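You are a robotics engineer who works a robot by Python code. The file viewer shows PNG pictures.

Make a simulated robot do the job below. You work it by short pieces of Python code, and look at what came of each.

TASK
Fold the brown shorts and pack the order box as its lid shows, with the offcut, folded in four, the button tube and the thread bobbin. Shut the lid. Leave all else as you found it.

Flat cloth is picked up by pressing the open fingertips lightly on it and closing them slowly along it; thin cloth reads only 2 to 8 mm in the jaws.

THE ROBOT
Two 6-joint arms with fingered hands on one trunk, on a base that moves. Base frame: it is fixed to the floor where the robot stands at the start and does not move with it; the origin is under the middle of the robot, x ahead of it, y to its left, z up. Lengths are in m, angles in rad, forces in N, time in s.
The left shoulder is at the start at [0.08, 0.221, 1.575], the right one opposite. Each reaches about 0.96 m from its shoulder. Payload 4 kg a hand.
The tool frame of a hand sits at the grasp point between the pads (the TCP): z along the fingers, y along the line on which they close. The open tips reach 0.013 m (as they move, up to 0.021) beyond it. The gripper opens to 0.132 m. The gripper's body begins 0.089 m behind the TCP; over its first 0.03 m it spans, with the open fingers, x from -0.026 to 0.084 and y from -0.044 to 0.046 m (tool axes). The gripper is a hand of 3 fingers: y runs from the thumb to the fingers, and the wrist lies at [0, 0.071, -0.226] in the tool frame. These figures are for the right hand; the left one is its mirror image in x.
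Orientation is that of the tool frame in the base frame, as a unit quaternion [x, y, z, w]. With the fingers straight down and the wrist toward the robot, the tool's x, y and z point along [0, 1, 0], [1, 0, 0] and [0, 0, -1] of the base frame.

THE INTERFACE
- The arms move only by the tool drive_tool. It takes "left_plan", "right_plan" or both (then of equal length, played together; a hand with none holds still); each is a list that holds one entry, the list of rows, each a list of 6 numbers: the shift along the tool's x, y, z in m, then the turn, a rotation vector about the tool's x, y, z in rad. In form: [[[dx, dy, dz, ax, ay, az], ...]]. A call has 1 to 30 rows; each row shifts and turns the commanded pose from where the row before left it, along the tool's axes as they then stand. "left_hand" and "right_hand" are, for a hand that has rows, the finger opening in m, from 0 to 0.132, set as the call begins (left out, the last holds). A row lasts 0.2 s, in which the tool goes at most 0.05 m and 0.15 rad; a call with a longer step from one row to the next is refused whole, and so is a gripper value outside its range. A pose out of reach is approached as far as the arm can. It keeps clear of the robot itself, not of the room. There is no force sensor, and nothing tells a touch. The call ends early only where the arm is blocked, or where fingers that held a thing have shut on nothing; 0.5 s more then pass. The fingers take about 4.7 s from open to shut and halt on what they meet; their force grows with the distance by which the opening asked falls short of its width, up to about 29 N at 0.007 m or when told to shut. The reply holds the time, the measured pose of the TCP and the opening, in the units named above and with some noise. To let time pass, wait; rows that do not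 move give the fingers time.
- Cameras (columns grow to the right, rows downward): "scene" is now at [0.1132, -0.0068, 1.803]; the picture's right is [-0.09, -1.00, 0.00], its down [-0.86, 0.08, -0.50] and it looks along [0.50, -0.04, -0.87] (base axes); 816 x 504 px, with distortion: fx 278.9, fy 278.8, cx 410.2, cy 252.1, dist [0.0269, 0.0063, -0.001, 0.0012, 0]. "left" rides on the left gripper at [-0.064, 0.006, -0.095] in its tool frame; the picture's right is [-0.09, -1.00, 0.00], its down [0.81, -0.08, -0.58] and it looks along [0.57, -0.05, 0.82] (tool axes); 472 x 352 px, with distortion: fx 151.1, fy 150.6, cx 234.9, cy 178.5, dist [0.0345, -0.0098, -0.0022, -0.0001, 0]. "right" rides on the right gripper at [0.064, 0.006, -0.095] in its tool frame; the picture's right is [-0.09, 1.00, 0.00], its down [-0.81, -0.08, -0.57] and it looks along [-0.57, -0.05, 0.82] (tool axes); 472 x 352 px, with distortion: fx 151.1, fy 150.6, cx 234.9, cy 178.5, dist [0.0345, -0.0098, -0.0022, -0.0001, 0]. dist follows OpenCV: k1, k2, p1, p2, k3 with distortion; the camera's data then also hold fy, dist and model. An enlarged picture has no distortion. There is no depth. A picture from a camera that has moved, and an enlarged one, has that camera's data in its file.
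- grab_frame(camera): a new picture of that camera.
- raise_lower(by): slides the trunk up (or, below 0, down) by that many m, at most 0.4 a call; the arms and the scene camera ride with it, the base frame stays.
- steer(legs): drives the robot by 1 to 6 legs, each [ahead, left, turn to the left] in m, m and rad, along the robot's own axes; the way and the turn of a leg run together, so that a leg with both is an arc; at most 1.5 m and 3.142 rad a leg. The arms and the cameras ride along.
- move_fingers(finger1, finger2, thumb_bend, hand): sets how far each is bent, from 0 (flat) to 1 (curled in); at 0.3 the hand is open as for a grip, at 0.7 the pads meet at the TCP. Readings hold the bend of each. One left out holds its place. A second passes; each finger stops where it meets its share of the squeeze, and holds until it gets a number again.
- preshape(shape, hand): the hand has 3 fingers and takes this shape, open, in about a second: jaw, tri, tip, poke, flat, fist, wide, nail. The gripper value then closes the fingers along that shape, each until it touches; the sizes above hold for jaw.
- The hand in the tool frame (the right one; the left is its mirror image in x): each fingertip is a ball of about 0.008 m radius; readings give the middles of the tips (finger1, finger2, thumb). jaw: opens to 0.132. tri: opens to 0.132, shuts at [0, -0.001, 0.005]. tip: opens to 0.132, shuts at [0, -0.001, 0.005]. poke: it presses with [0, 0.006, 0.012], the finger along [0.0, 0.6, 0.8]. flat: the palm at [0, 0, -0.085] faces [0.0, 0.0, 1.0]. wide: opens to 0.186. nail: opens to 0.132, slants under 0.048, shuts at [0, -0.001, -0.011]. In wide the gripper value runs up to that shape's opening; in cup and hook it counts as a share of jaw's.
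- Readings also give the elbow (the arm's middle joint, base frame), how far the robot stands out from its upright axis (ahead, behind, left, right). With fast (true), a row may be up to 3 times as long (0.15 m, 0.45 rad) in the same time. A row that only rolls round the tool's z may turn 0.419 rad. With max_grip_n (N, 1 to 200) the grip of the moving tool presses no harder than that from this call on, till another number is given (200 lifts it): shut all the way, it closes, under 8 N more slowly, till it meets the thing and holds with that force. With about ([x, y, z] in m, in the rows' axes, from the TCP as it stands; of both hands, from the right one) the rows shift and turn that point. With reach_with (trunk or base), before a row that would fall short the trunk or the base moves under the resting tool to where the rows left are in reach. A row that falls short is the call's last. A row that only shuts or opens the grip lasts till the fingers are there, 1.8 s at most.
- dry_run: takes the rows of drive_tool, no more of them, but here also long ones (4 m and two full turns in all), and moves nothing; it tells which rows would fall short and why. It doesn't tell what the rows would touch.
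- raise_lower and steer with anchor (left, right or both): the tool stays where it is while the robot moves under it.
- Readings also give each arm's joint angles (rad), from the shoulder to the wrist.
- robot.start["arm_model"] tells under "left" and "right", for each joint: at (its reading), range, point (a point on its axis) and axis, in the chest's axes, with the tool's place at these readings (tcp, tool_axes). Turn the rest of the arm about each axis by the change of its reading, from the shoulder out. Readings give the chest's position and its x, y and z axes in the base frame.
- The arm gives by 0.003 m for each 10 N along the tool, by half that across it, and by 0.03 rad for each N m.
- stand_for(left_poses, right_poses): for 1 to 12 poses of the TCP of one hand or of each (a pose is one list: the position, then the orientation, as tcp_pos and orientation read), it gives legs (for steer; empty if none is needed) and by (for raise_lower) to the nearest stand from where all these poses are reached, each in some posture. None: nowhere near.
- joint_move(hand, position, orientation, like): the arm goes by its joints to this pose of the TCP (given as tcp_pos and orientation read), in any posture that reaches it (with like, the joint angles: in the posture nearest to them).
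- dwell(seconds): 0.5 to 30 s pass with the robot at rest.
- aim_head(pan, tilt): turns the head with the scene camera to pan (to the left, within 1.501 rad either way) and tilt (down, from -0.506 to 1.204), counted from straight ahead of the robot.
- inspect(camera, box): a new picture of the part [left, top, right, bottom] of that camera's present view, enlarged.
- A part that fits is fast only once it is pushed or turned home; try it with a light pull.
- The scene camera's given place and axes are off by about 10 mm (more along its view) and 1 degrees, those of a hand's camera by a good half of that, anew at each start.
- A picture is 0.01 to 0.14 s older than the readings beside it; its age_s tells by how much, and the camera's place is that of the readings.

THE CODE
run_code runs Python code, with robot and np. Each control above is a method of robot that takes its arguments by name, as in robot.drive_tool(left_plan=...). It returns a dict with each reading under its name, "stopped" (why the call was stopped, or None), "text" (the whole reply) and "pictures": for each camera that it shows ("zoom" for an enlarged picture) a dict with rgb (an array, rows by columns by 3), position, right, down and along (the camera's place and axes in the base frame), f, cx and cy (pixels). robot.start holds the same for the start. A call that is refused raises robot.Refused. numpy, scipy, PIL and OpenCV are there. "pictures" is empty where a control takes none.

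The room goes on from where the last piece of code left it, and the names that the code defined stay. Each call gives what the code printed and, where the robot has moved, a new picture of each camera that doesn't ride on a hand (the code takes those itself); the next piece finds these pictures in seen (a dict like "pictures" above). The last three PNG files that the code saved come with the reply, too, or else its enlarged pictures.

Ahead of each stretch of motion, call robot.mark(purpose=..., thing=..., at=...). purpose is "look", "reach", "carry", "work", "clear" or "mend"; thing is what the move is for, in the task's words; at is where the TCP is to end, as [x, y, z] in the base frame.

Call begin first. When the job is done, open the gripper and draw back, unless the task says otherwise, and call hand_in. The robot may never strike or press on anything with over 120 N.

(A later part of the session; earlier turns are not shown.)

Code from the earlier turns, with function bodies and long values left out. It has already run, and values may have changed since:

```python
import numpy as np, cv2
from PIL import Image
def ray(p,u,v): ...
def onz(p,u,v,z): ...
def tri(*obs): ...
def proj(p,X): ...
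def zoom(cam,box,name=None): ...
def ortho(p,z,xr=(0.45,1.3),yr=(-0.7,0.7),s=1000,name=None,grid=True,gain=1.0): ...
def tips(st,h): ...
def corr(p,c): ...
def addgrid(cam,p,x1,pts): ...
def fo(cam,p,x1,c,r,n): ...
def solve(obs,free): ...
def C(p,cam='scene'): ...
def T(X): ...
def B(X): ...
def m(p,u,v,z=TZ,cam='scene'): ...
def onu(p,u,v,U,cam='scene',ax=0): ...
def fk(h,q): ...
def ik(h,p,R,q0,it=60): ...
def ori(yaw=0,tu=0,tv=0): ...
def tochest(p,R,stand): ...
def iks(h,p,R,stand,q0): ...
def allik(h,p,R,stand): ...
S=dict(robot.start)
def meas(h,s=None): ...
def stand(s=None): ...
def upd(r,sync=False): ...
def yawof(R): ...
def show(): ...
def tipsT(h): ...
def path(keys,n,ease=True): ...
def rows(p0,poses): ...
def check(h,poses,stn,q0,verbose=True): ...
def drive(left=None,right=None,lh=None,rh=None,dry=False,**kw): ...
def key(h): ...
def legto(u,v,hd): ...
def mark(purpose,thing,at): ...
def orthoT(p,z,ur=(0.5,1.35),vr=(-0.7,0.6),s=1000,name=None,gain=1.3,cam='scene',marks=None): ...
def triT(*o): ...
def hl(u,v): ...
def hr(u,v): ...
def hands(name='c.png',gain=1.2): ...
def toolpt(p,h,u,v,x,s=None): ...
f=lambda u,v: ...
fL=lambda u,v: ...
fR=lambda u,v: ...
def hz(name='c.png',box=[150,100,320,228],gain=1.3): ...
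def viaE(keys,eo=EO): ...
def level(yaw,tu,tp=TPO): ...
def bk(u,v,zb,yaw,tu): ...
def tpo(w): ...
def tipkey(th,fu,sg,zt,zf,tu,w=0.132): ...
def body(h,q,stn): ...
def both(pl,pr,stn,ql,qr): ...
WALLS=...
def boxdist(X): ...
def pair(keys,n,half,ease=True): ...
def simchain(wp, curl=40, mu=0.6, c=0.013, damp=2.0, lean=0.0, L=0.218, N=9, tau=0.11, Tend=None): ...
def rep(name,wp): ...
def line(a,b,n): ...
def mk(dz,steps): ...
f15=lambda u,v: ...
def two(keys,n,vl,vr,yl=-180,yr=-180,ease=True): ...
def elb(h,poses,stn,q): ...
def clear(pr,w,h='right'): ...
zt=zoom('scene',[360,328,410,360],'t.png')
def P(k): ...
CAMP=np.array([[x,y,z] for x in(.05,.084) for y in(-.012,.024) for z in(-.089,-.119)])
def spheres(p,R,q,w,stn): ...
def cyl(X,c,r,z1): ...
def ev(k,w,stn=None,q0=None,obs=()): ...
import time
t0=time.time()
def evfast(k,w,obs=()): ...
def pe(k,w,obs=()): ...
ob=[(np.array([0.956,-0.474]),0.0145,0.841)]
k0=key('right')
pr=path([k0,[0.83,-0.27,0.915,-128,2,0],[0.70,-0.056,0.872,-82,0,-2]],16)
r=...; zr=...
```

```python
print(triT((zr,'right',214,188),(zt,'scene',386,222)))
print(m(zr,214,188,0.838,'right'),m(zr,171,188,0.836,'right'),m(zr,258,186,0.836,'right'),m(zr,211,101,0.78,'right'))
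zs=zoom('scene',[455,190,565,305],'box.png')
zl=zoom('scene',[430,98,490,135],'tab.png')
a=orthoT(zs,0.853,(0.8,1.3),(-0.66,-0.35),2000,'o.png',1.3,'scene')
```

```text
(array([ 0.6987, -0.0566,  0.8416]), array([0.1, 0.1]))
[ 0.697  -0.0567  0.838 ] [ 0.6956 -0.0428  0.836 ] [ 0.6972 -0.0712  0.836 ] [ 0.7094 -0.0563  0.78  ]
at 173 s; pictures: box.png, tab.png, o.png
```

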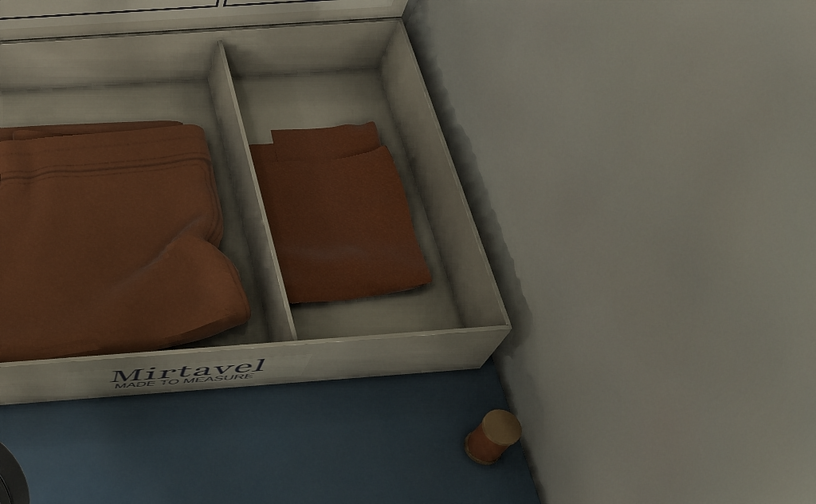

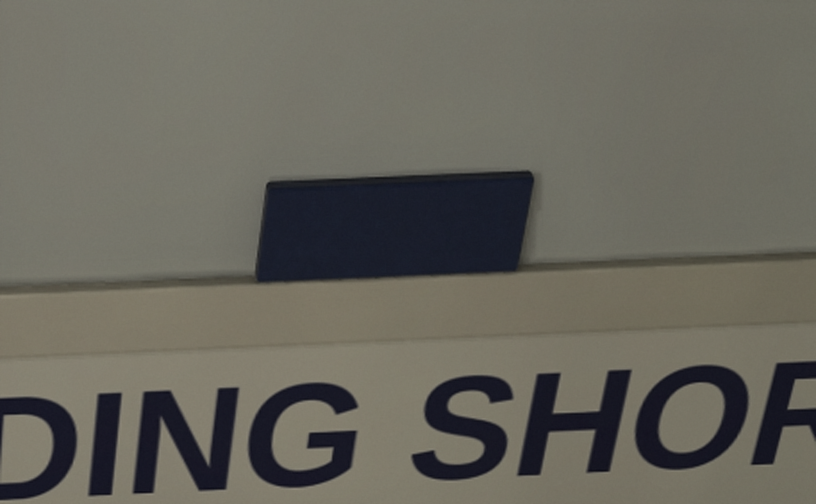

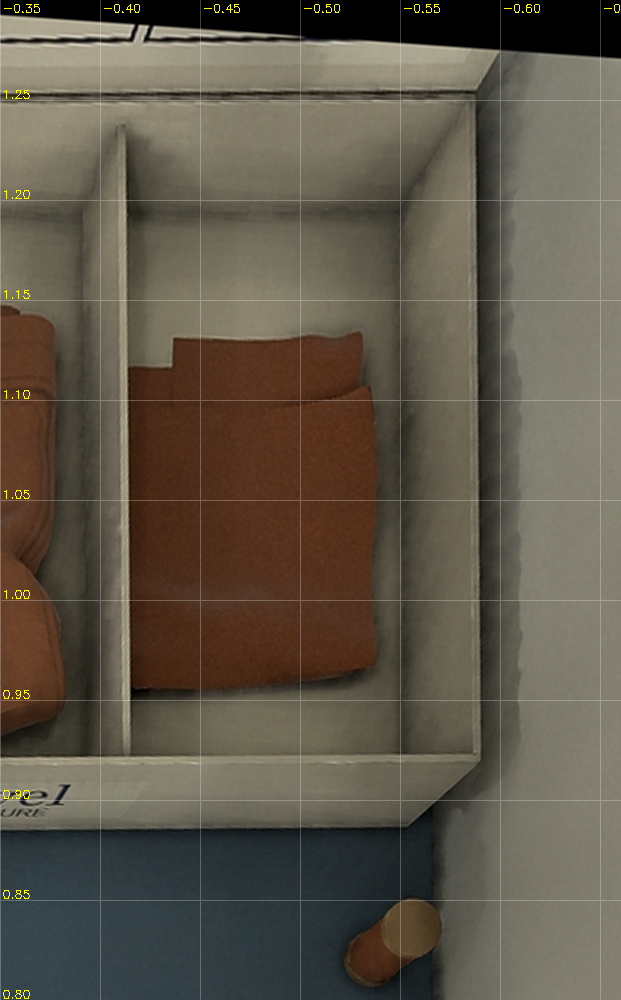

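```python
kg=[0.6985,-0.0566,0.825,-82,0,-2]
r=drive(right=path([key('right'),kg],5),rh=0.046)
r=drive(right=[P(kg)],rh=0.0,max_grip_n=10)
show();zr=zoom('right',[150,80,330,215],'t.png');print(tipsT('right'))
```

```text
t 176.3 stand [ 0.3954 -0.1113 -0.0075  1.46  ]
left [0.8206 0.0986 0.9393] err [ 0.5528 -1.3737 -0.7   ] rot [ 0.004 -0.001  0.001] yaw -155 w 0.0708 q [-0.15, -0.23, 0.0, 2.143, -0.382, -1.321, -2.571] 
   tips [[-0.0117, 0.0424, 0.0046], [0.0115, 0.043, 0.005], [-0.0004, -0.0447, 0.0037]] [0.49, 0.49, 0.49]
right [ 0.6987 -0.0585  0.824 ] err [ 0.1589 -1.8718 -1.    ] rot [-0.003  0.001  0.001] yaw -82 w 0.0212 q [-0.73, -0.171, 0.0, 1.759, 0.574, -1.244, 2.063] 
   tips [[0.0122, 0.0161, 0.0053], [-0.0119, 0.0164, 0.0049], [0.0006, -0.02, 0.0028]] [0.66, 0.65, 0.62]
[[ 0.713  -0.0729  0.8192]
 [ 0.6892 -0.0766  0.8198]
 [ 0.6964 -0.0387  0.8204]]
at 176 s; pictures: scene, t.png
```

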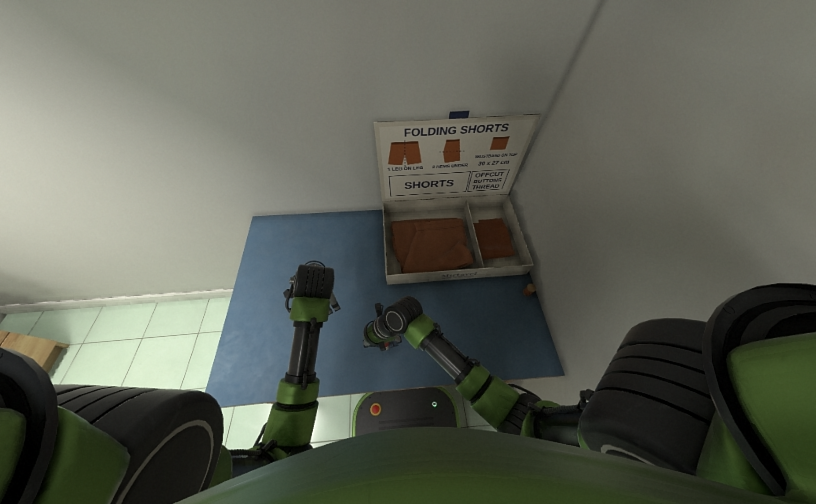

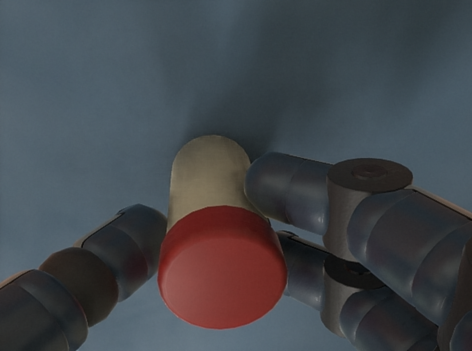

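```python
k0=key('right')
pr=path([k0,[0.712,-0.085,0.885,-83,2,-2],[0.80,-0.24,0.918,-85,7,-2],[0.905,-0.41,0.921,-86,7,-2],[0.95,-0.47,0.912,-86,4,-2],[0.955,-0.476,0.88,-86,0,-2]],26)
check('right',pr,stand(),S['right_joint angles']);clear(pr,0.025)
print('tube',np.round([boxdist(np.array([np.r_[p+R@[0,0,0.044-0.0135],0.019]])) for p,R in pr[4:]],3))
r=drive(right=pr,dry=True)
```

```text
right maxerr 0.0002 bad [] margin [1.11 0.9  0.49 2.17 0.06 0.88] maxstep 0.17 qend [ 0.4   0.4   0.    1.21  0.61 -1.89  1.21] elbow [ 0.64 -0.4   1.13] minz 1.08 wrist [ 0.96 -0.54  1.11]
box [0.147 0.151 0.156 0.161 0.166 0.17  0.174 0.169 0.151 0.13  0.111 0.09  0.072 0.06  0.057 0.055 0.052 0.051 0.05  0.048 0.045 0.04  0.036 0.031 0.027 0.024] 
wall [0.195 0.194 0.193 0.192 0.19  0.189 0.187 0.188 0.193 0.203 0.212 0.202 0.155 0.112 0.081 0.061 0.043 0.03  0.022 0.019 0.017 0.015 0.014 0.014 0.014 0.013]
tube [0.042 0.052 0.061 0.07  0.079 0.086 0.089 0.074 0.049 0.029 0.02  0.018 0.019 0.021 0.023 0.022 0.02  0.018 0.016 0.015 0.014 0.014]
Traceback (most recent call last):
  File "code95", line 5, in <module>
    r=drive(right=pr,dry=True)
  File "code13", line 49, in drive
    assert np.linalg.norm(rw[:,:3],axis=1).max()<=0.05 and np.linalg.norm(rw[:,3:],axis=1).max()<=0.15,(h,np.linalg.norm(rw[:,:3],axis=1).max(),np.linalg.norm(rw[:,3:],axis=1).max())
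           ^^^^^^^^^^^^^^^^^^^^^^^^^^^^^^^^^^^^^^^^^^^^^^^^^^^^^^^^^^^^^^^^^^^^^^^^^^^^^^^^^^^^^^^^^^^
AssertionError: ('right', np.float64(0.05502858068282006), np.float64(0.02805530041596123))
at 176 s; pictures: none, as the robot has not moved
```

```python
pr=path([k0,[0.71,-0.08,0.882,-83,2,-2],[0.77,-0.19,0.915,-85,6,-2],[0.85,-0.32,0.921,-86,8,-3],[0.918,-0.425,0.92,-86,7,-4],[0.951,-0.471,0.91,-86,4,-4],[0.955,-0.476,0.88,-86,0,-4]],27)
check('right',pr,stand(),S['right_joint angles']);clear(pr,0.025)
print('tube',np.round([boxdist(np.array([np.r_[p+R@[0,0,0.044-0.0135],0.019]])) for p,R in pr[4:]],3))
r=drive(right=pr,dry=True)
if 'every row is in reach' in r['text']:
    mark('carry','button tube',[0.955,-0.476,0.828]);r=drive(right=pr);show()
    H=hands('hands.png',1.2);zr=zoom('right',[130,60,350,225],'t.png')
    zs=zoom('scene',[455,175,585,305],'box.png')
```

```text
right maxerr 0.0002 bad [] margin [1.11 0.9  0.49 2.19 0.07 0.88] maxstep 0.13 qend [ 0.38  0.39  0.    1.23  0.58 -1.88  1.22] elbow [ 0.64 -0.4   1.13] minz 1.08 wrist [ 0.96 -0.53  1.11]
box [0.147 0.152 0.157 0.162 0.167 0.172 0.175 0.166 0.151 0.135 0.118 0.1   0.084 0.071 0.061 0.056 0.053 0.053 0.052 0.05  0.048 0.046 0.041 0.037 0.032 0.028
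 0.025] 
wall [0.195 0.194 0.193 0.191 0.19  0.188 0.187 0.188 0.194 0.201 0.209 0.215 0.19  0.158 0.126 0.097 0.075 0.058 0.044 0.033 0.027 0.025 0.024 0.022 0.022 0.022
 0.021]
tube [0.045 0.054 0.064 0.074 0.082 0.086 0.089 0.084 0.064 0.046 0.03  0.02  0.018 0.018 0.02  0.022 0.022 0.021 0.019 0.016 0.015 0.014 0.014]
every row is in reach
right fingertips at the last pose, as now bent (base frame): [[1.006, -0.412, 0.875], [0.982, -0.416, 0.875], [0.988, -0.379, 0.875]]
t 182.6 stand [ 0.3954 -0.1113 -0.0075  1.46  ]
left [0.8205 0.0979 0.9395] err [ 0.4958 -2.0714 -0.5   ] rot [ 0.004 -0.001 -0.001] yaw -155 w 0.0708 q [-0.15, -0.234, 0.0, 2.147, -0.382, -1.321, -2.571] 
   tips [[-0.0117, 0.0424, 0.0046], [0.0115, 0.043, 0.005], [-0.0004, -0.0447, 0.0037]] [0.49, 0.49, 0.49]
right [ 0.9555 -0.4785  0.879 ] err [ 0.5189 -2.4768 -1.    ] rot [-0.004 -0.001  0.005] yaw -86 w 0.02 q [0.387, 0.408, 0.0, 1.213, 0.579, -1.88, 1.211] 
   tips [[0.0114, 0.0132, 0.0035], [-0.0124, 0.0168, 0.0051], [-0.0007, -0.0197, 0.0032]] [0.67, 0.65, 0.63]
at 183 s; pictures: scene, hands.png, t.png, box.png
```

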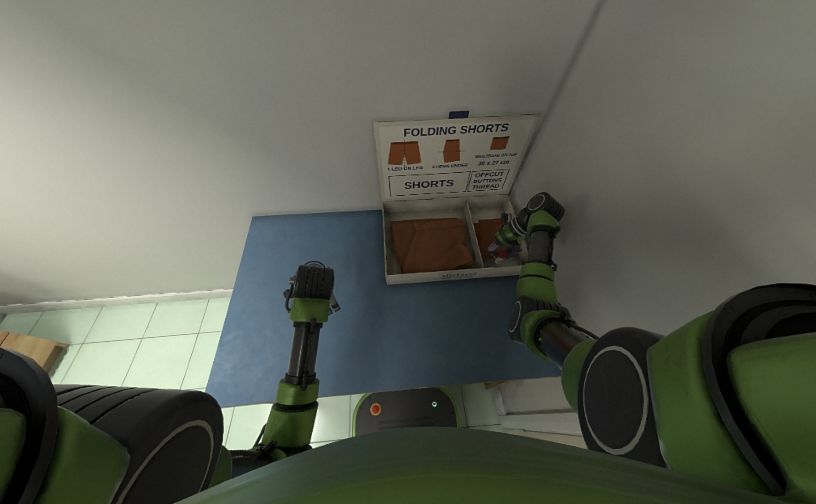

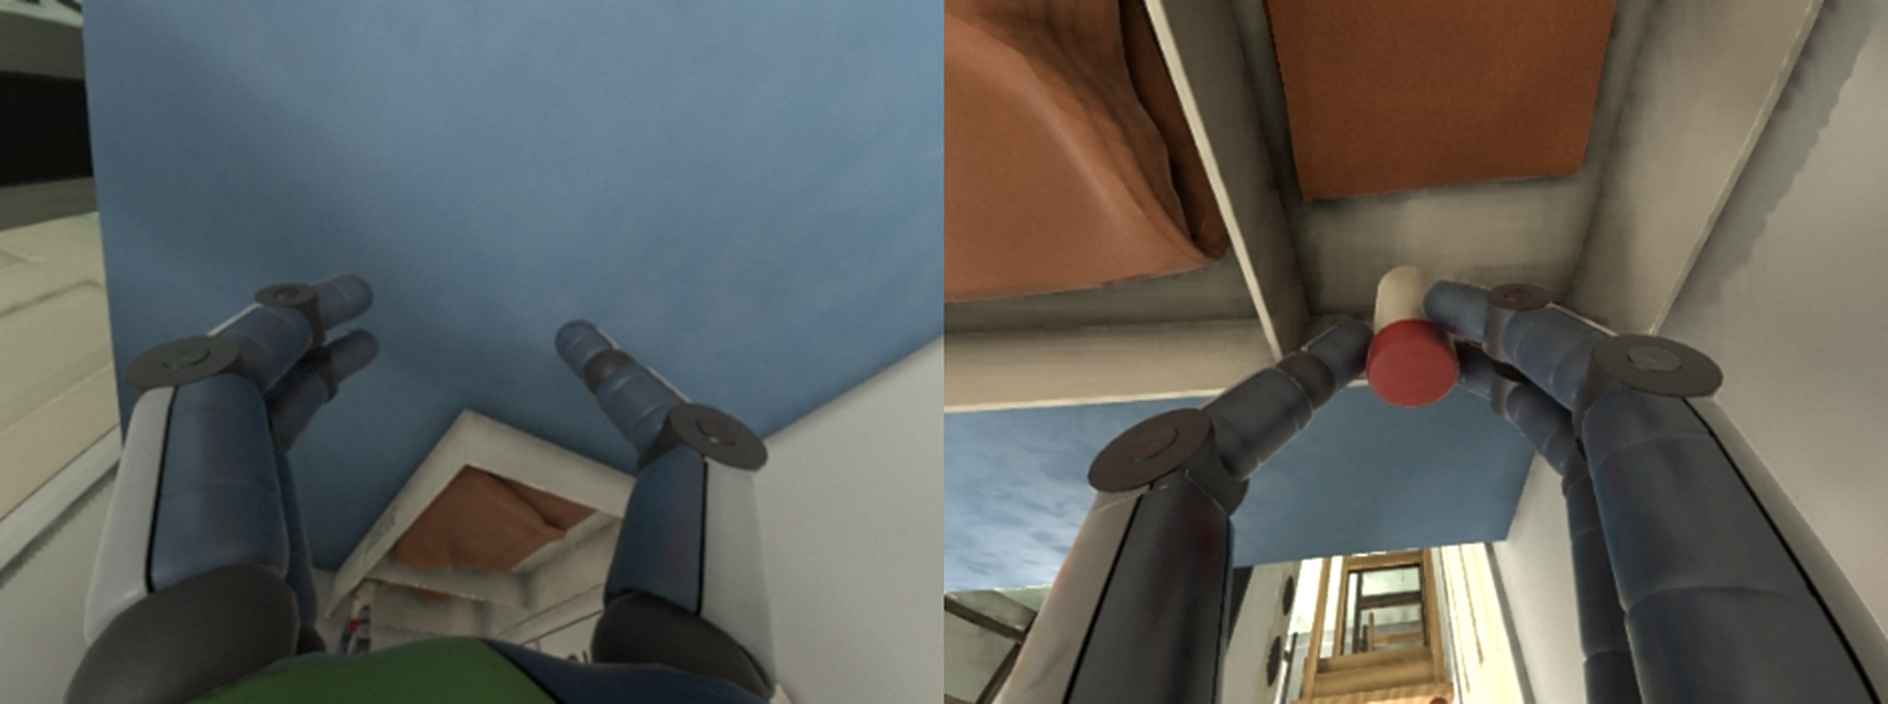

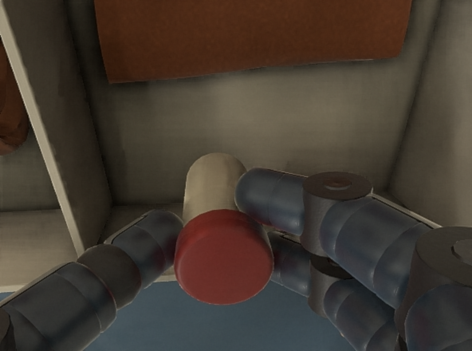

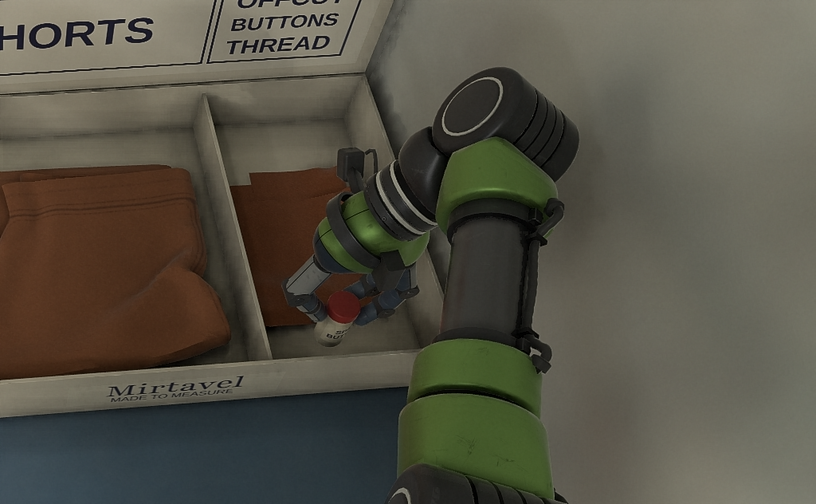

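```python
Hr=H['right']
print('div top',m(Hr,*fR(1157,0),0.8425,'right'),m(Hr,*fR(1280,358),0.8425,'right'))
print('floor corners',m(Hr,*fR(1309,315),0.783,'right'),m(Hr,*fR(1566,296),0.783,'right'))
print('rim',m(Hr,*fR(950,407),0.853,'right'),m(Hr,*fR(1220,392),0.853,'right'),m(Hr,*fR(1655,333),0.853,'right'))
print('offcut',m(Hr,*fR(1305,200),0.79,'right'),m(Hr,*fR(1582,175),0.79,'right'))
WALLS[4]=([0.917,-0.417,0.78],[1.25,-0.412,0.844])
for v in(-0.466,-0.47,-0.474):pe([0.953,v,0.828,-86,0,-3],0.034)
```

```text
div top [ 1.037  -0.4195  0.8425] [ 0.9278 -0.4199  0.8425]
floor corners [ 0.9197 -0.4193  0.783 ] [ 0.9244 -0.5868  0.783 ]
rim [ 0.9185 -0.2862  0.853 ] [ 0.9182 -0.3944  0.853 ] [ 0.9369 -0.5885  0.853 ]
offcut [ 0.9855 -0.4331  0.79  ] [ 0.9929 -0.5715  0.79  ]
[0.953, -0.466, 0.828, -86, 0, -3] e 0.000 box 0.002 wall 0.027 obj 1.000 mar 0.26 [ 0.37  0.4   0.    1.06  0.58 -1.75  1.14]
[0.953, -0.47, 0.828, -86, 0, -3] e 0.000 box 0.005 wall 0.023 obj 1.000 mar 0.26 [ 0.38  0.41  0.    1.05  0.58 -1.75  1.14]
[0.953, -0.474, 0.828, -86, 0, -3] e 0.000 box 0.008 wall 0.019 obj 1.000 mar 0.25 [ 0.39  0.41  0.    1.04  0.57 -1.75  1.13]
at 183 s; pictures: none, as the robot has not moved
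```

```python
kp=[0.953,-0.475,0.8285,-86,0,-3]
r=drive(right=path([key('right'),kp],7))
mark('clear','button tube',[0.953,-0.475,0.89])
r=drive(right=[P(kp)],rh=0.036)
show();zr=zoom('right',[130,60,350,225],'t.png');zs=zoom('scene',[470,225,540,290],'box.png');print(tipsT('right'))
```

```text
t 185.8 stand [ 0.3954 -0.1113 -0.0075  1.46  ]
left [0.8203 0.0979 0.9396] err [ 0.2965 -2.0551 -0.4   ] rot [ 0.004 -0.001  0.001] yaw -155 w 0.0708 q [-0.15, -0.234, 0.0, 2.147, -0.382, -1.321, -2.571] 
   tips [[-0.0117, 0.0424, 0.0046], [0.0115, 0.043, 0.005], [-0.0004, -0.0447, 0.0037]] [0.49, 0.49, 0.49]
right [ 0.953  -0.4758  0.8278] err [ 0.0314 -0.7653 -0.7   ] rot [-0.002  0.     0.005] yaw -86 w 0.036 q [0.393, 0.431, 0.0, 1.025, 0.574, -1.752, 1.121] 
   tips [[0.0121, 0.0262, 0.0051], [-0.0115, 0.0257, 0.0045], [0.0005, -0.0274, 0.0043]] [0.59, 0.59, 0.59]
[[ 0.9671 -0.5012  0.8241]
 [ 0.9435 -0.5025  0.8247]
 [ 0.9515 -0.4487  0.822 ]]
at 186 s; pictures: scene, t.png, box.png
```

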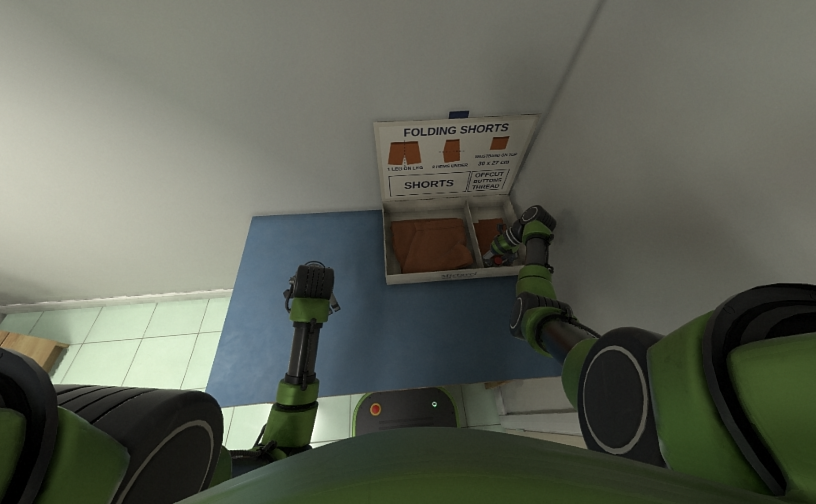

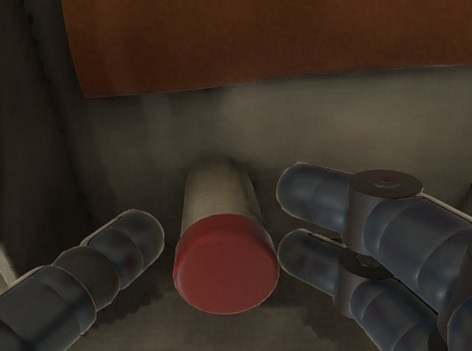

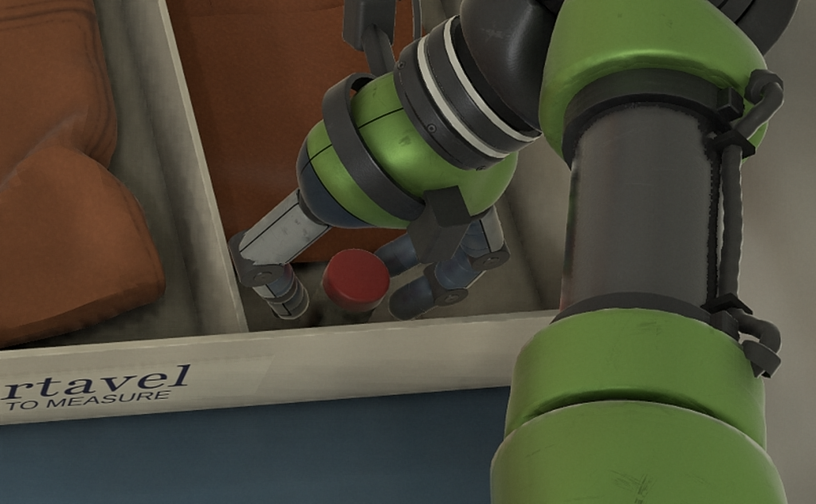

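```python
z0=zoom('scene',[380,190,545,290])
def ray(p,u,v,cam='scene'):
    a=m(p,u,v,0.8,cam);b=m(p,u,v,1.0,cam);return a,(b-a)/np.linalg.norm(b-a)
def totool(r_,pose):return pose[1].T@(r_[0]-pose[0]),pose[1].T@r_[1]
def tri2(rs):
    A=sum(np.eye(3)-np.outer(d,d) for a,d in rs);b=sum((np.eye(3)-np.outer(d,d))@a for a,d in rs);X=np.linalg.solve(A,b)
    return X.round(3),[round(np.linalg.norm(np.cross(X-a,d)),4) for a,d in rs]
p1=(np.array([0.9753,-0.4906,0.8992]),ori(-170,0,-3));p2=meas('right')
print(tri2([totool(ray(z0,615,197),p1),totool(ray(zs,440,225),p2)]))
Image.fromarray(np.clip(zoom('scene',[485,228,530,262])['rgb']*1.8,0,255).astype(np.uint8)).save('a.png')
Image.fromarray(np.clip(zoom('scene',[270,250,360,330])['rgb']*1.5,0,255).astype(np.uint8)).save('b.png')
```

```text
Traceback (most recent call last):
  File "code99", line 3, in ray
    a=m(p,u,v,0.8,cam);b=m(p,u,v,1.0,cam);return a,(b-a)/np.linalg.norm(b-a)
  File "code11", line 6, in m
    def m(p,u,v,z=TZ,cam='scene'): return T(onz(C(p,cam),u,v,z))
                                                ~^^^^^^^
  File "code8", line 2, in C
    def C(p,cam='scene'): return corr(p,CAL[cam])
                                 ~~~~^^^^^^^^^^^^
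  File "code7", line 4, in corr
    B=np.stack([p['right'],p['down'],p['along']],1).astype(float)
      ~~~~~~~~^^^^^^^^^^^^^^^^^^^^^^^^^^^^^^^^^^^^^
RecursionError: maximum recursion depth exceeded
at 186 s; pictures: 305_zoom.png
```

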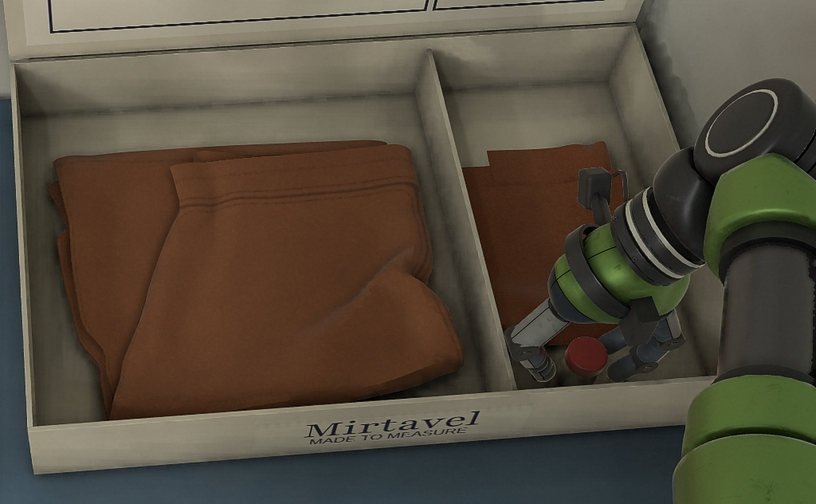

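```python
import linecache,ast
for nm in list(linecache.cache):
    if nm.startswith('code') and nm!='code99':
        src=''.join(linecache.getlines(nm))
        try:tr=ast.parse(src)
        except: continue
        for nd in tr.body:
            if isinstance(nd,ast.FunctionDef) and nd.name in('ray','P','ev','cyl','pe','tri2','totool','spheres'):
                print(nm,nd.name);
                if nd.name=='ray':raysrc=ast.get_source_segment(src,nd);print(raysrc)
exec(raysrc)
def rayT(p,u,v,cam='scene'):
    a=m(p,u,v,0.8,cam);b=m(p,u,v,1.0,cam);return a,(b-a)/np.linalg.norm(b-a)
def totool(r_,pose):return pose[1].T@(r_[0]-pose[0]),pose[1].T@r_[1]
def tri2(rs):
    A=sum(np.eye(3)-np.outer(d,d) for a,d in rs);b=sum((np.eye(3)-np.outer(d,d))@a for a,d in rs);X=np.linalg.solve(A,b)
    return X.round(3),[round(np.linalg.norm(np.cross(X-a,d)),4) for a,d in rs]
p1=(np.array([0.9753,-0.4906,0.8992]),ori(-170,0,-3));p2=meas('right')
print(tri2([totool(rayT(z0,615,197),p1),totool(rayT(zs,440,225),p2)]))
print(m(zs,357,273,0.843))
Image.fromarray(np.clip(zoom('scene',[485,228,530,262])['rgb']*1.8,0,255).astype(np.uint8)).save('a.png')
Image.fromarray(np.clip(zoom('scene',[270,250,360,330])['rgb']*1.5,0,255).astype(np.uint8)).save('b.png')
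```

```text
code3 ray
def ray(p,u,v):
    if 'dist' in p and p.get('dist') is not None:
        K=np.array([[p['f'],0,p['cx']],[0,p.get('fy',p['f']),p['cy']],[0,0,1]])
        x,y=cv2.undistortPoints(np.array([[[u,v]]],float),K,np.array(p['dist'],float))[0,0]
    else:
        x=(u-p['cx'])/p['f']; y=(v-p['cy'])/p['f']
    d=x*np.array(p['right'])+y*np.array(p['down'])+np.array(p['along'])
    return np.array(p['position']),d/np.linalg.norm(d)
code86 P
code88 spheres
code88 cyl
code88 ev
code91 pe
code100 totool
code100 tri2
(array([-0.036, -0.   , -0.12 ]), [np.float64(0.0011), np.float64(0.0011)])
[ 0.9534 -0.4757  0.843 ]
at 186 s; pictures: a.png, b.png
```

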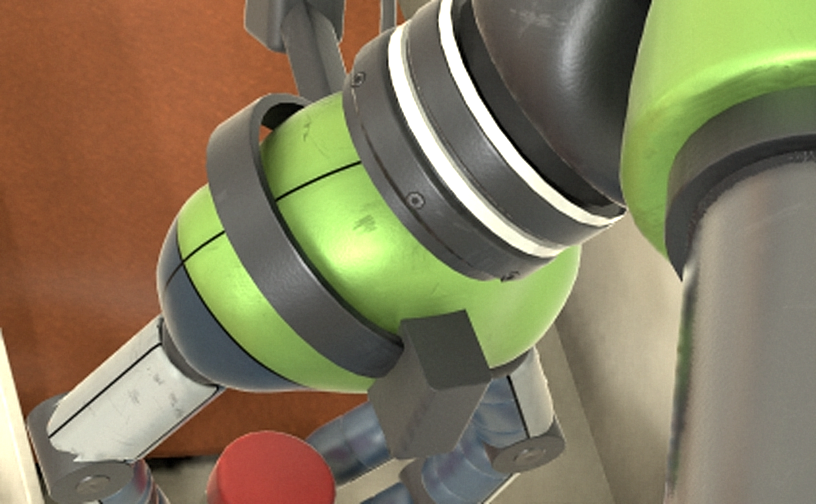

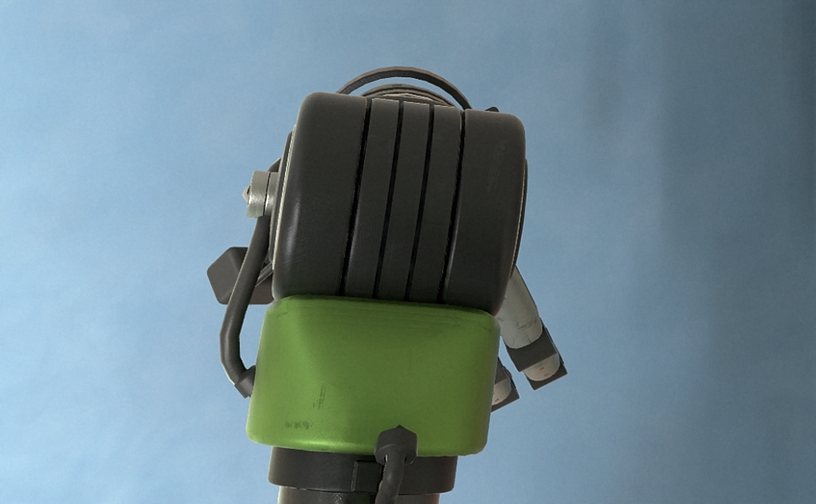

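```python
OB=[(np.array([0.9534,-0.4757]),0.0148,0.844)]
def rot2(tu,tv,d):
    c,s=np.cos(np.radians(d)),np.sin(np.radians(d));return tu*c-tv*s,tu*s+tv*c
L=[]
for y0 in(5,15,25,35):
  for tu in(-3,0,3,6):
    for tv in(-9,-12,-15,-18):
        k=[0.847,-0.571,0.818,y0,tu,tv];e,d,wl,o,mar,q=ev(k,0.045)
        if e>1e-3 or mar<0.04:continue
        s0=min(d,wl-0.002)
        for y1 in(35,45,55,65):
            a,b=rot2(tu,tv,y1-y0)
            for u in(0.966,0.970,0.974):
                for v in(-0.526,-0.53,-0.534):
                    k1=[u,v,0.8215,y1,round(a,1),round(b,1)];d1,w1,o1=evfast(k1,0.04,OB)
                    L.append((round(min(s0,d1,o1,0.992-u-0.0165+0.005),4),k,k1,np.round([d,wl,mar,d1,w1,o1],3)))
L.sort(key=lambda x:-x[0])
for l in L[:14]:print(l)
```

```text
(np.float64(0.0072), [0.847, -0.571, 0.818, 35, -3, -15], [0.97, -0.526, 0.8215, 45, np.float64(-0.3), np.float64(-15.3)], array([0.007, 0.01 , 0.153, 0.008, 0.049, 0.013]))
(np.float64(0.0072), [0.847, -0.571, 0.818, 35, -3, -15], [0.97, -0.53, 0.8215, 45, np.float64(-0.3), np.float64(-15.3)], array([0.007, 0.01 , 0.153, 0.008, 0.045, 0.014]))
(np.float64(0.0072), [0.847, -0.571, 0.818, 35, -3, -15], [0.97, -0.534, 0.8215, 45, np.float64(-0.3), np.float64(-15.3)], array([0.007, 0.01 , 0.153, 0.008, 0.041, 0.016]))
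(np.float64(0.0072), [0.847, -0.571, 0.818, 35, -3, -15], [0.97, -0.534, 0.8215, 55, np.float64(2.3), np.float64(-15.1)], array([0.007, 0.01 , 0.153, 0.013, 0.035, 0.007]))
(np.float64(0.0068), [0.847, -0.571, 0.818, 35, -3, -18], [0.97, -0.526, 0.8215, 45, np.float64(0.2), np.float64(-18.2)], array([0.007, 0.011, 0.152, 0.008, 0.052, 0.013]))
(np.float64(0.0068), [0.847, -0.571, 0.818, 35, -3, -18], [0.97, -0.53, 0.8215, 45, np.float64(0.2), np.float64(-18.2)], array([0.007, 0.011, 0.152, 0.008, 0.048, 0.014]))
(np.float64(0.0068), [0.847, -0.571, 0.818, 35, -3, -18], [0.97, -0.534, 0.8215, 45, np.float64(0.2), np.float64(-18.2)], array([0.007, 0.011, 0.152, 0.008, 0.044, 0.016]))
(np.float64(0.0068), [0.847, -0.571, 0.818, 35, -3, -18], [0.97, -0.534, 0.8215, 55, np.float64(3.3), np.float64(-17.9)], array([0.007, 0.011, 0.152, 0.012, 0.037, 0.007]))
(np.float64(0.0066), [0.847, -0.571, 0.818, 35, 0, -15], [0.97, -0.526, 0.8215, 45, np.float64(2.6), np.float64(-14.8)], array([0.01 , 0.01 , 0.182, 0.007, 0.048, 0.012]))
(np.float64(0.0066), [0.847, -0.571, 0.818, 35, 0, -15], [0.97, -0.53, 0.8215, 45, np.float64(2.6), np.float64(-14.8)], array([0.01 , 0.01 , 0.182, 0.007, 0.044, 0.014]))
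(np.float64(0.0066), [0.847, -0.571, 0.818, 35, 0, -15], [0.97, -0.534, 0.8215, 45, np.float64(2.6), np.float64(-14.8)], array([0.01 , 0.01 , 0.182, 0.007, 0.04 , 0.015]))
(0.0065, [0.847, -0.571, 0.818, 15, 0, -12], [0.974, -0.526, 0.8215, 45, np.float64(6.0), np.float64(-10.4)], array([0.01 , 0.014, 0.048, 0.007, 0.043, 0.015]))
(0.0065, [0.847, -0.571, 0.818, 15, 0, -12], [0.974, -0.53, 0.8215, 45, np.float64(6.0), np.float64(-10.4)], array([0.01 , 0.014, 0.048, 0.007, 0.039, 0.016]))
(0.0065, [0.847, -0.571, 0.818, 15, 0, -12], [0.974, -0.534, 0.8215, 45, np.float64(6.0), np.float64(-10.4)], array([0.01 , 0.014, 0.048, 0.007, 0.035, 0.018]))
at 186 s; pictures: none, as the robot has not moved
```

```python
k0=key('right')
pr=path([k0,[0.953,-0.475,0.862,-86,0,-3],[0.945,-0.477,0.888,-80,6,-5],[0.905,-0.492,0.895,-52,14,-9],[0.868,-0.52,0.89,-18,16,-12],[0.85,-0.55,0.876,10,12,-13],[0.846,-0.564,0.856,23,5,-13]],25)
def evp(pr,w,obs=()):
    q=S['right_joint angles'];o_=[]
    for pp in pr:
        e,d,wl,o,mar,q=ev(pp,w,q0=q,obs=obs);o_.append([e,d,wl,o,mar])
    o_=np.array(o_)
    with np.printoptions(linewidth=250,precision=3,suppress=True):
        for n,c in zip(('err','box','wall','obj','mar'),o_.T):print(n,c)
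evp(pr,0.036,OB+[(np.array([0.847,-0.571]),0.0165,0.825)])
check('right',pr,stand(),S['right_joint angles'])
r=drive(right=pr,dry=True)
```

```text
err [0.    0.    0.    0.    0.    0.    0.    0.    0.    0.    0.    0.022 0.04  0.052 0.054 0.049 0.039 0.026 0.013 0.003 0.    0.    0.    0.    0.   ]
box [0.012 0.013 0.013 0.013 0.013 0.015 0.019 0.024 0.026 0.024 0.023 0.028 0.037 0.036 0.036 0.036 0.037 0.037 0.038 0.038 0.036 0.035 0.034 0.033 0.031]
wall [0.018 0.018 0.018 0.018 0.018 0.019 0.02  0.022 0.025 0.028 0.032 0.038 0.043 0.049 0.055 0.056 0.049 0.043 0.037 0.034 0.031 0.028 0.025 0.024 0.023]
obj [0.005 0.005 0.005 0.005 0.008 0.013 0.02  0.026 0.031 0.034 0.04  0.049 0.053 0.057 0.061 0.058 0.049 0.043 0.038 0.035 0.032 0.029 0.026 0.023 0.02 ]
mar [0.239 0.223 0.206 0.187 0.169 0.15  0.129 0.108 0.089 0.057 0.    0.    0.    0.    0.    0.    0.    0.    0.    0.    0.012 0.028 0.039 0.045 0.048]
right maxerr 0.0545 bad [11, 12, 13, 14, 15, 16, 17, 18, 19] margin [1.47 1.26 0.91 2.18 0.   1.81] maxstep 0.21 qend [ 0.35  0.16  0.    1.45 -0.68 -1.96 -0.82] elbow [ 0.57 -0.37  1.1 ] minz 1.09 wrist [ 0.89 -0.49  1.07]
Traceback (most recent call last):
  File "code102", line 12, in <module>
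    r=drive(right=pr,dry=True)
  File "code13", line 49, in drive
    assert np.linalg.norm(rw[:,:3],axis=1).max()<=0.05 and np.linalg.norm(rw[:,3:],axis=1).max()<=0.15,(h,np.linalg.norm(rw[:,:3],axis=1).max(),np.linalg.norm(rw[:,3:],axis=1).max())
           ^^^^^^^^^^^^^^^^^^^^^^^^^^^^^^^^^^^^^^^^^^^^^^^^^^^^^^^^^^^^^^^^^^^^^^^^^^^^^^^^^^^^^^^^^^^
AssertionError: ('right', np.float64(0.015507999069107577), np.float64(0.18412130243894134))
at 186 s; pictures: none, as the robot has not moved
```

```python
pa=path([k0,[0.953,-0.475,0.864,-86,1,-3]],4,ease=False)
pb=path([[0.953,-0.475,0.864,-86,1,-3],[0.944,-0.477,0.887,-70,10,-5],[0.915,-0.488,0.892,-48,18,-8],[0.884,-0.508,0.888,-26,20,-11],[0.861,-0.532,0.88,-5,17,-13],[0.85,-0.553,0.87,13,11,-13],[0.846,-0.564,0.856,23,5,-13]],21,ease=False)
pr=pa+pb
evp(pr,0.04,OB+[(np.array([0.847,-0.571]),0.0165,0.825)])
r=drive(right=pr,dry=True)
```

```text
err [0.    0.    0.    0.    0.    0.    0.    0.    0.    0.007 0.015 0.022 0.025 0.026 0.025 0.024 0.021 0.017 0.012 0.006 0.001 0.    0.    0.    0.   ]
box [0.012 0.013 0.013 0.014 0.019 0.022 0.022 0.02  0.019 0.02  0.024 0.031 0.035 0.034 0.032 0.031 0.031 0.031 0.032 0.033 0.034 0.033 0.032 0.032 0.03 ]
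wall [0.018 0.018 0.018 0.018 0.021 0.023 0.027 0.031 0.035 0.039 0.044 0.048 0.052 0.056 0.06  0.063 0.057 0.052 0.046 0.04  0.036 0.031 0.028 0.025 0.023]
obj [0.007 0.007 0.008 0.013 0.019 0.025 0.029 0.032 0.035 0.04  0.046 0.048 0.05  0.053 0.056 0.054 0.047 0.041 0.037 0.034 0.032 0.029 0.027 0.025 0.021]
mar [0.23  0.206 0.184 0.163 0.127 0.09  0.057 0.03  0.004 0.    0.    0.    0.    0.    0.    0.    0.    0.    0.    0.    0.    0.013 0.027 0.039 0.048]
right hand would fall short: row 11, 12, 13, 14, 15, 16, 17, 18, 19, 20, 21, 25 (row 11: joint 5 at its end (1 is at the shoulder); short by 0.012 m and 0.122 rad; another posture of the arm reaches the last pose; with reach_with the robot looks for a place from which the rows are in reach)
right fingertips at the last pose, as now bent (base frame): [[0.908, -0.473, 0.847], [0.919, -0.494, 0.853], [0.866, -0.508, 0.852]]
at 186 s; pictures: scene
```

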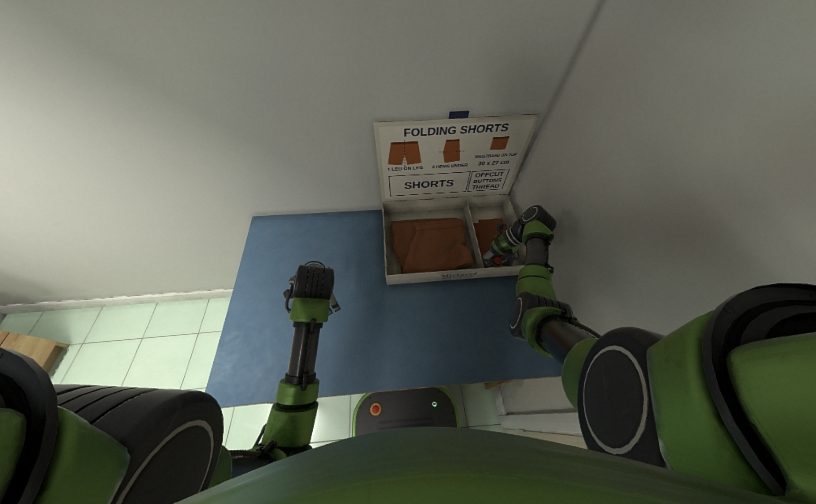

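```python
st=list(stand())
for zc in(1.46,1.50,1.53):
    stn=(st[0],st[1],st[2],zc);print('--',zc)
    for k in ([0.915,-0.488,0.892,-48,12,-8],[0.884,-0.508,0.888,-26,14,-11],[0.846,-0.564,0.856,23,3,-13],[0.847,-0.571,0.818,24,0,-12],[0.87,-0.55,0.90,35,6,-13],[0.95,-0.53,0.90,48,6,-12],[0.971,-0.532,0.8215,48,4.9,-11]):
        e,d,wl,o,mar,q=ev(k,0.04,stn=stn);print(k,'e %.3f mar %.2f'%(e,mar),q.round(2))
    for k in ([1.268,-0.329,1.2,-90,65,0],[1.13,-0.329,1.18,-90,75,0],[0.98,-0.329,1.07,-90,75,0],[0.905,-0.329,0.857,-90,70,0]):
        print(k,[q.round(2).tolist() for q in allik('right',*P(k),stn)])
```

```text
-- 1.46
[0.915, -0.488, 0.892, -48, 12, -8] e 0.043 mar 0.00 [ 0.38  0.24  0.    1.5   0.28 -2.01  0.54]
[0.884, -0.508, 0.888, -26, 14, -11] e 0.060 mar 0.00 [ 0.36  0.17  0.    1.59 -0.03 -2.01  0.09]
[0.846, -0.564, 0.856, 23, 3, -13] e 0.000 mar 0.03 [ 0.34  0.18  0.    1.41 -0.69 -1.98 -0.83]
[0.847, -0.571, 0.818, 24, 0, -12] e 0.000 mar 0.10 [ 0.35  0.24  0.    1.21 -0.68 -1.9  -0.79]
[0.87, -0.55, 0.9, 35, 6, -13] e 0.000 mar 0.04 [ 0.28  0.17  0.    1.55 -0.77 -1.97 -1.03]
[0.95, -0.53, 0.9, 48, 6, -12] e 0.000 mar 0.15 [ 0.19  0.34  0.    1.31 -0.8  -1.86 -1.11]
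[0.971, -0.532, 0.8215, 48, 4.9, -11] e 0.000 mar 0.35 [ 0.19  0.48  0.    0.87 -0.75 -1.66 -0.91]
[1.268, -0.329, 1.2, -90, 65, 0] [[0.11, 0.67, 0.0, 1.31, 0.92, -1.12, 0.98], [0.11, 0.67, 0.0, 1.31, -2.22, 1.12, -2.16]]
[1.13, -0.329, 1.18, -90, 75, 0] [[0.14, 0.23, 0.0, 1.84, -2.14, 1.1, -2.25], [0.14, 0.23, 0.0, 1.84, 1.0, -1.1, 0.89]]
[0.98, -0.329, 1.07, -90, 75, 0] [[0.22, -0.23, 0.0, 2.03, -1.96, 1.03, -2.57], [0.22, -0.23, 0.0, 2.03, 1.18, -1.03, 0.58]]
[0.905, -0.329, 0.857, -90, 70, 0] [[0.29, -0.32, 0.0, 1.51, 1.49, -0.98, -0.04]]
-- 1.5
[0.915, -0.488, 0.892, -48, 12, -8] e 0.000 mar 0.00 [ 0.37  0.24  0.    1.38  0.27 -2.01  0.5 ]
[0.884, -0.508, 0.888, -26, 14, -11] e 0.012 mar 0.00 [ 0.37  0.17  0.    1.47 -0.03 -2.01  0.1 ]
[0.846, -0.564, 0.856, 23, 3, -13] e 0.000 mar 0.12 [ 0.34  0.2   0.    1.27 -0.66 -1.89 -0.74]
[0.847, -0.571, 0.818, 24, 0, -12] e 0.000 mar 0.21 [ 0.35  0.28  0.    1.04 -0.66 -1.8  -0.7 ]
[0.87, -0.55, 0.9, 35, 6, -13] e 0.000 mar 0.12 [ 0.28  0.17  0.    1.44 -0.74 -1.88 -0.95]
[0.95, -0.53, 0.9, 48, 6, -12] e 0.000 mar 0.23 [ 0.19  0.36  0.    1.17 -0.78 -1.77 -1.02]
[0.971, -0.532, 0.8215, 48, 4.9, -11] e 0.000 mar 0.49 [ 0.19  0.57  0.    0.59 -0.75 -1.52 -0.78]
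[1.268, -0.329, 1.2, -90, 65, 0] [[0.11, 0.64, 0.0, 1.25, 0.96, -1.07, 0.9], [0.11, 0.64, 0.0, 1.25, -2.18, 1.07, -2.24]]
[1.13, -0.329, 1.18, -90, 75, 0] [[0.15, 0.19, 0.0, 1.77, -2.09, 1.04, -2.35], [0.15, 0.19, 0.0, 1.77, 1.05, -1.04, 0.79]]
[0.98, -0.329, 1.07, -90, 75, 0] [[0.22, -0.24, 0.0, 1.92, -1.89, 0.99, -2.7], [0.22, -0.24, 0.0, 1.92, 1.25, -0.99, 0.45]]
[0.905, -0.329, 0.857, -90, 70, 0] [[0.3, -0.26, 0.0, 1.33, 1.57, -0.97, -0.18], [0.3, -0.26, 0.0, 1.33, -1.57, 0.97, 2.96]]
-- 1.53
[0.915, -0.488, 0.892, -48, 12, -8] e 0.000 mar 0.09 [ 0.38  0.25  0.    1.28  0.26 -1.92  0.47]
[0.884, -0.508, 0.888, -26, 14, -11] e 0.000 mar 0.06 [ 0.37  0.17  0.    1.37 -0.03 -1.95  0.1 ]
[0.846, -0.564, 0.856, 23, 3, -13] e 0.000 mar 0.20 [ 0.34  0.22  0.    1.15 -0.65 -1.81 -0.68]
[0.847, -0.571, 0.818, 24, 0, -12] e 0.000 mar 0.30 [ 0.35  0.33  0.    0.87 -0.65 -1.7  -0.63]
[0.87, -0.55, 0.9, 35, 6, -13] e 0.000 mar 0.19 [ 0.28  0.18  0.    1.33 -0.73 -1.82 -0.88]
[0.95, -0.53, 0.9, 48, 6, -12] e 0.000 mar 0.31 [ 0.19  0.37  0.    1.06 -0.77 -1.7  -0.95]
[0.971, -0.532, 0.8215, 48, 4.9, -11] e 0.007 mar 0.36 [ 0.19  0.63  0.    0.4  -0.75 -1.41 -0.69]
[1.268, -0.329, 1.2, -90, 65, 0] [[0.11, 0.62, 0.0, 1.19, -2.15, 1.02, -2.32], [0.11, 0.62, 0.0, 1.19, 1.0, -1.02, 0.82]]
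[1.13, -0.329, 1.18, -90, 75, 0] [[0.15, 0.18, 0.0, 1.7, -2.05, 1.0, -2.44], [0.15, 0.17, 0.0, 1.7, 1.09, -1.0, 0.7]]
[0.98, -0.329, 1.07, -90, 75, 0] [[0.22, -0.24, 0.0, 1.83, -1.84, 0.97, -2.8], [0.22, -0.24, 0.0, 1.83, 1.31, -0.97, 0.35]]
[0.905, -0.329, 0.857, -90, 70, 0] [[0.3, -0.2, 0.0, 1.18, -1.5, 0.98, 2.84], [0.3, -0.2, 0.0, 1.18, 1.64, -0.98, -0.31]]
at 186 s; pictures: none, as the robot has not moved
```

```python
r=upd(robot.raise_lower(by=0.055),True);show()
k0=key('right');print(k0)
pr=path([k0,[0.935,-0.48,0.892,-66,9,-5],[0.90,-0.497,0.892,-40,15,-9],[0.868,-0.525,0.884,-13,14,-12],[0.85,-0.553,0.872,11,8,-13],[0.846,-0.564,0.856,23,2,-13]],20,ease=False)
evp(pr,0.046,OB+[(np.array([0.847,-0.571]),0.0165,0.825)])
r=drive(right=pr,dry=True)
zr=zoom('right',[130,60,350,225],'t.png')
```

```text
t 187.2 stand [ 0.3954 -0.1113 -0.0075  1.5144]
left [0.8208 0.0981 0.994 ] err [0. 0. 0.] rot [0. 0. 0.] yaw -155 w 0.0708 q [-0.15, -0.232, 0.0, 2.147, -0.382, -1.321, -2.573] 
   tips [[-0.0117, 0.0424, 0.0046], [0.0115, 0.043, 0.005], [-0.0004, -0.0447, 0.0037]] [0.49, 0.49, 0.49]
right [ 0.9533 -0.4762  0.8825] err [0. 0. 0.] rot [0. 0. 0.] yaw -86 w 0.036 q [0.393, 0.431, 0.0, 1.026, 0.572, -1.752, 1.121] 
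   tips [[0.0121, 0.0262, 0.0051], [-0.0115, 0.0257, 0.0045], [0.0005, -0.0274, 0.0043]] [0.59, 0.59, 0.59]
[  0.9533  -0.4762   0.8825 -85.7228  -0.0106  -3.0931]
err [0. 0. 0. 0. 0. 0. 0. 0. 0. 0. 0. 0. 0. 0. 0. 0. 0. 0. 0. 0.]
box [0.028 0.026 0.024 0.023 0.022 0.024 0.03  0.035 0.035 0.032 0.03  0.029 0.029 0.029 0.031 0.031 0.03  0.03  0.028 0.027]
wall [0.019 0.021 0.024 0.027 0.032 0.036 0.041 0.046 0.05  0.054 0.057 0.056 0.052 0.045 0.039 0.034 0.03  0.026 0.024 0.023]
obj [0.032 0.034 0.036 0.038 0.041 0.046 0.048 0.05  0.052 0.054 0.057 0.05  0.044 0.039 0.036 0.034 0.032 0.03  0.026 0.022]
mar [0.219 0.185 0.152 0.123 0.098 0.076 0.057 0.038 0.021 0.015 0.019 0.03  0.044 0.058 0.074 0.091 0.108 0.124 0.138 0.148]
every row is in reach
right fingertips at the last pose, as now bent (base frame): [[0.907, -0.472, 0.847], [0.918, -0.493, 0.852], [0.865, -0.506, 0.854]]
at 187 s; pictures: scene, t.png
```

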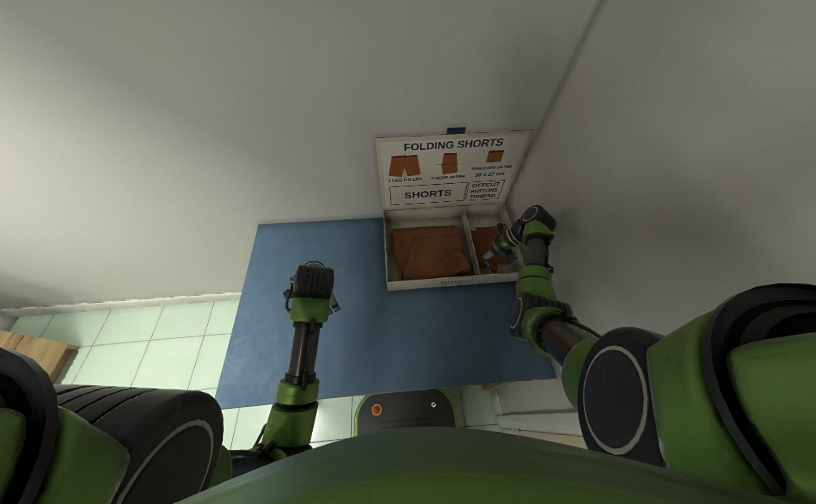

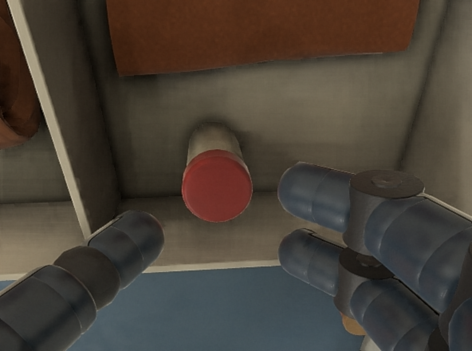

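```python
print(m(zr,217,192,0.843,'right'))
pr=path([k0,[0.935,-0.48,0.888,-66,10,-5],[0.90,-0.497,0.886,-40,18,-9],[0.868,-0.525,0.878,-13,16,-12],[0.85,-0.553,0.868,11,8,-13],[0.846,-0.564,0.856,23,2,-13]],20,ease=False)
evp(pr,0.046,OB+[(np.array([0.847,-0.571]),0.0165,0.825)])
r=drive(right=pr,dry=True)
if 'every row is in reach' in r['text']:
    mark('reach','thread bobbin',[0.847,-0.571,0.818]);r=drive(right=pr,rh=0.046);show()
    H=hands('hands.png',1.2);zr=zoom('right',[130,60,350,225],'t.png')
    zs=zoom('scene',[470,240,570,320],'box.png')
```

```text
[ 0.9489 -0.4763  0.843 ]
err [0. 0. 0. 0. 0. 0. 0. 0. 0. 0. 0. 0. 0. 0. 0. 0. 0. 0. 0. 0.]
box [0.027 0.024 0.021 0.018 0.017 0.019 0.026 0.03  0.03  0.027 0.025 0.024 0.025 0.026 0.029 0.03  0.029 0.029 0.028 0.027]
wall [0.019 0.021 0.024 0.027 0.032 0.036 0.041 0.046 0.05  0.054 0.057 0.057 0.052 0.045 0.039 0.034 0.03  0.026 0.024 0.023]
obj [0.03  0.032 0.033 0.035 0.037 0.042 0.044 0.046 0.048 0.051 0.053 0.045 0.038 0.034 0.032 0.03  0.029 0.028 0.025 0.022]
mar [0.224 0.194 0.167 0.143 0.124 0.113 0.105 0.093 0.078 0.07  0.069 0.075 0.081 0.085 0.092 0.102 0.114 0.127 0.139 0.147]
every row is in reach
right fingertips at the last pose, as now bent (base frame): [[0.907, -0.472, 0.847], [0.918, -0.492, 0.852], [0.865, -0.506, 0.854]]
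t 191.6 stand [ 0.3954 -0.1113 -0.0075  1.5144]
left [0.8208 0.0983 0.9941] err [0.0163 0.1993 0.1   ] rot [-0.001 -0.002 -0.   ] yaw -155 w 0.0708 q [-0.148, -0.232, 0.0, 2.147, -0.38, -1.321, -2.573] 
   tips [[-0.0117, 0.0424, 0.0046], [0.0115, 0.043, 0.005], [-0.0004, -0.0447, 0.0037]] [0.49, 0.49, 0.49]
right [ 0.8455 -0.5633  0.8563] err [-0.452   0.6943  0.3   ] rot [ 0.002 -0.003 -0.006] yaw 22 w 0.0456 q [0.342, 0.234, 0.0, 1.197, -0.654, -1.862, -0.712] 
   tips [[0.0126, 0.0303, 0.0052], [-0.0121, 0.0311, 0.0053], [0.0002, -0.0319, 0.0037]] [0.56, 0.56, 0.56]
at 192 s; pictures: scene, hands.png, t.png, box.png
```

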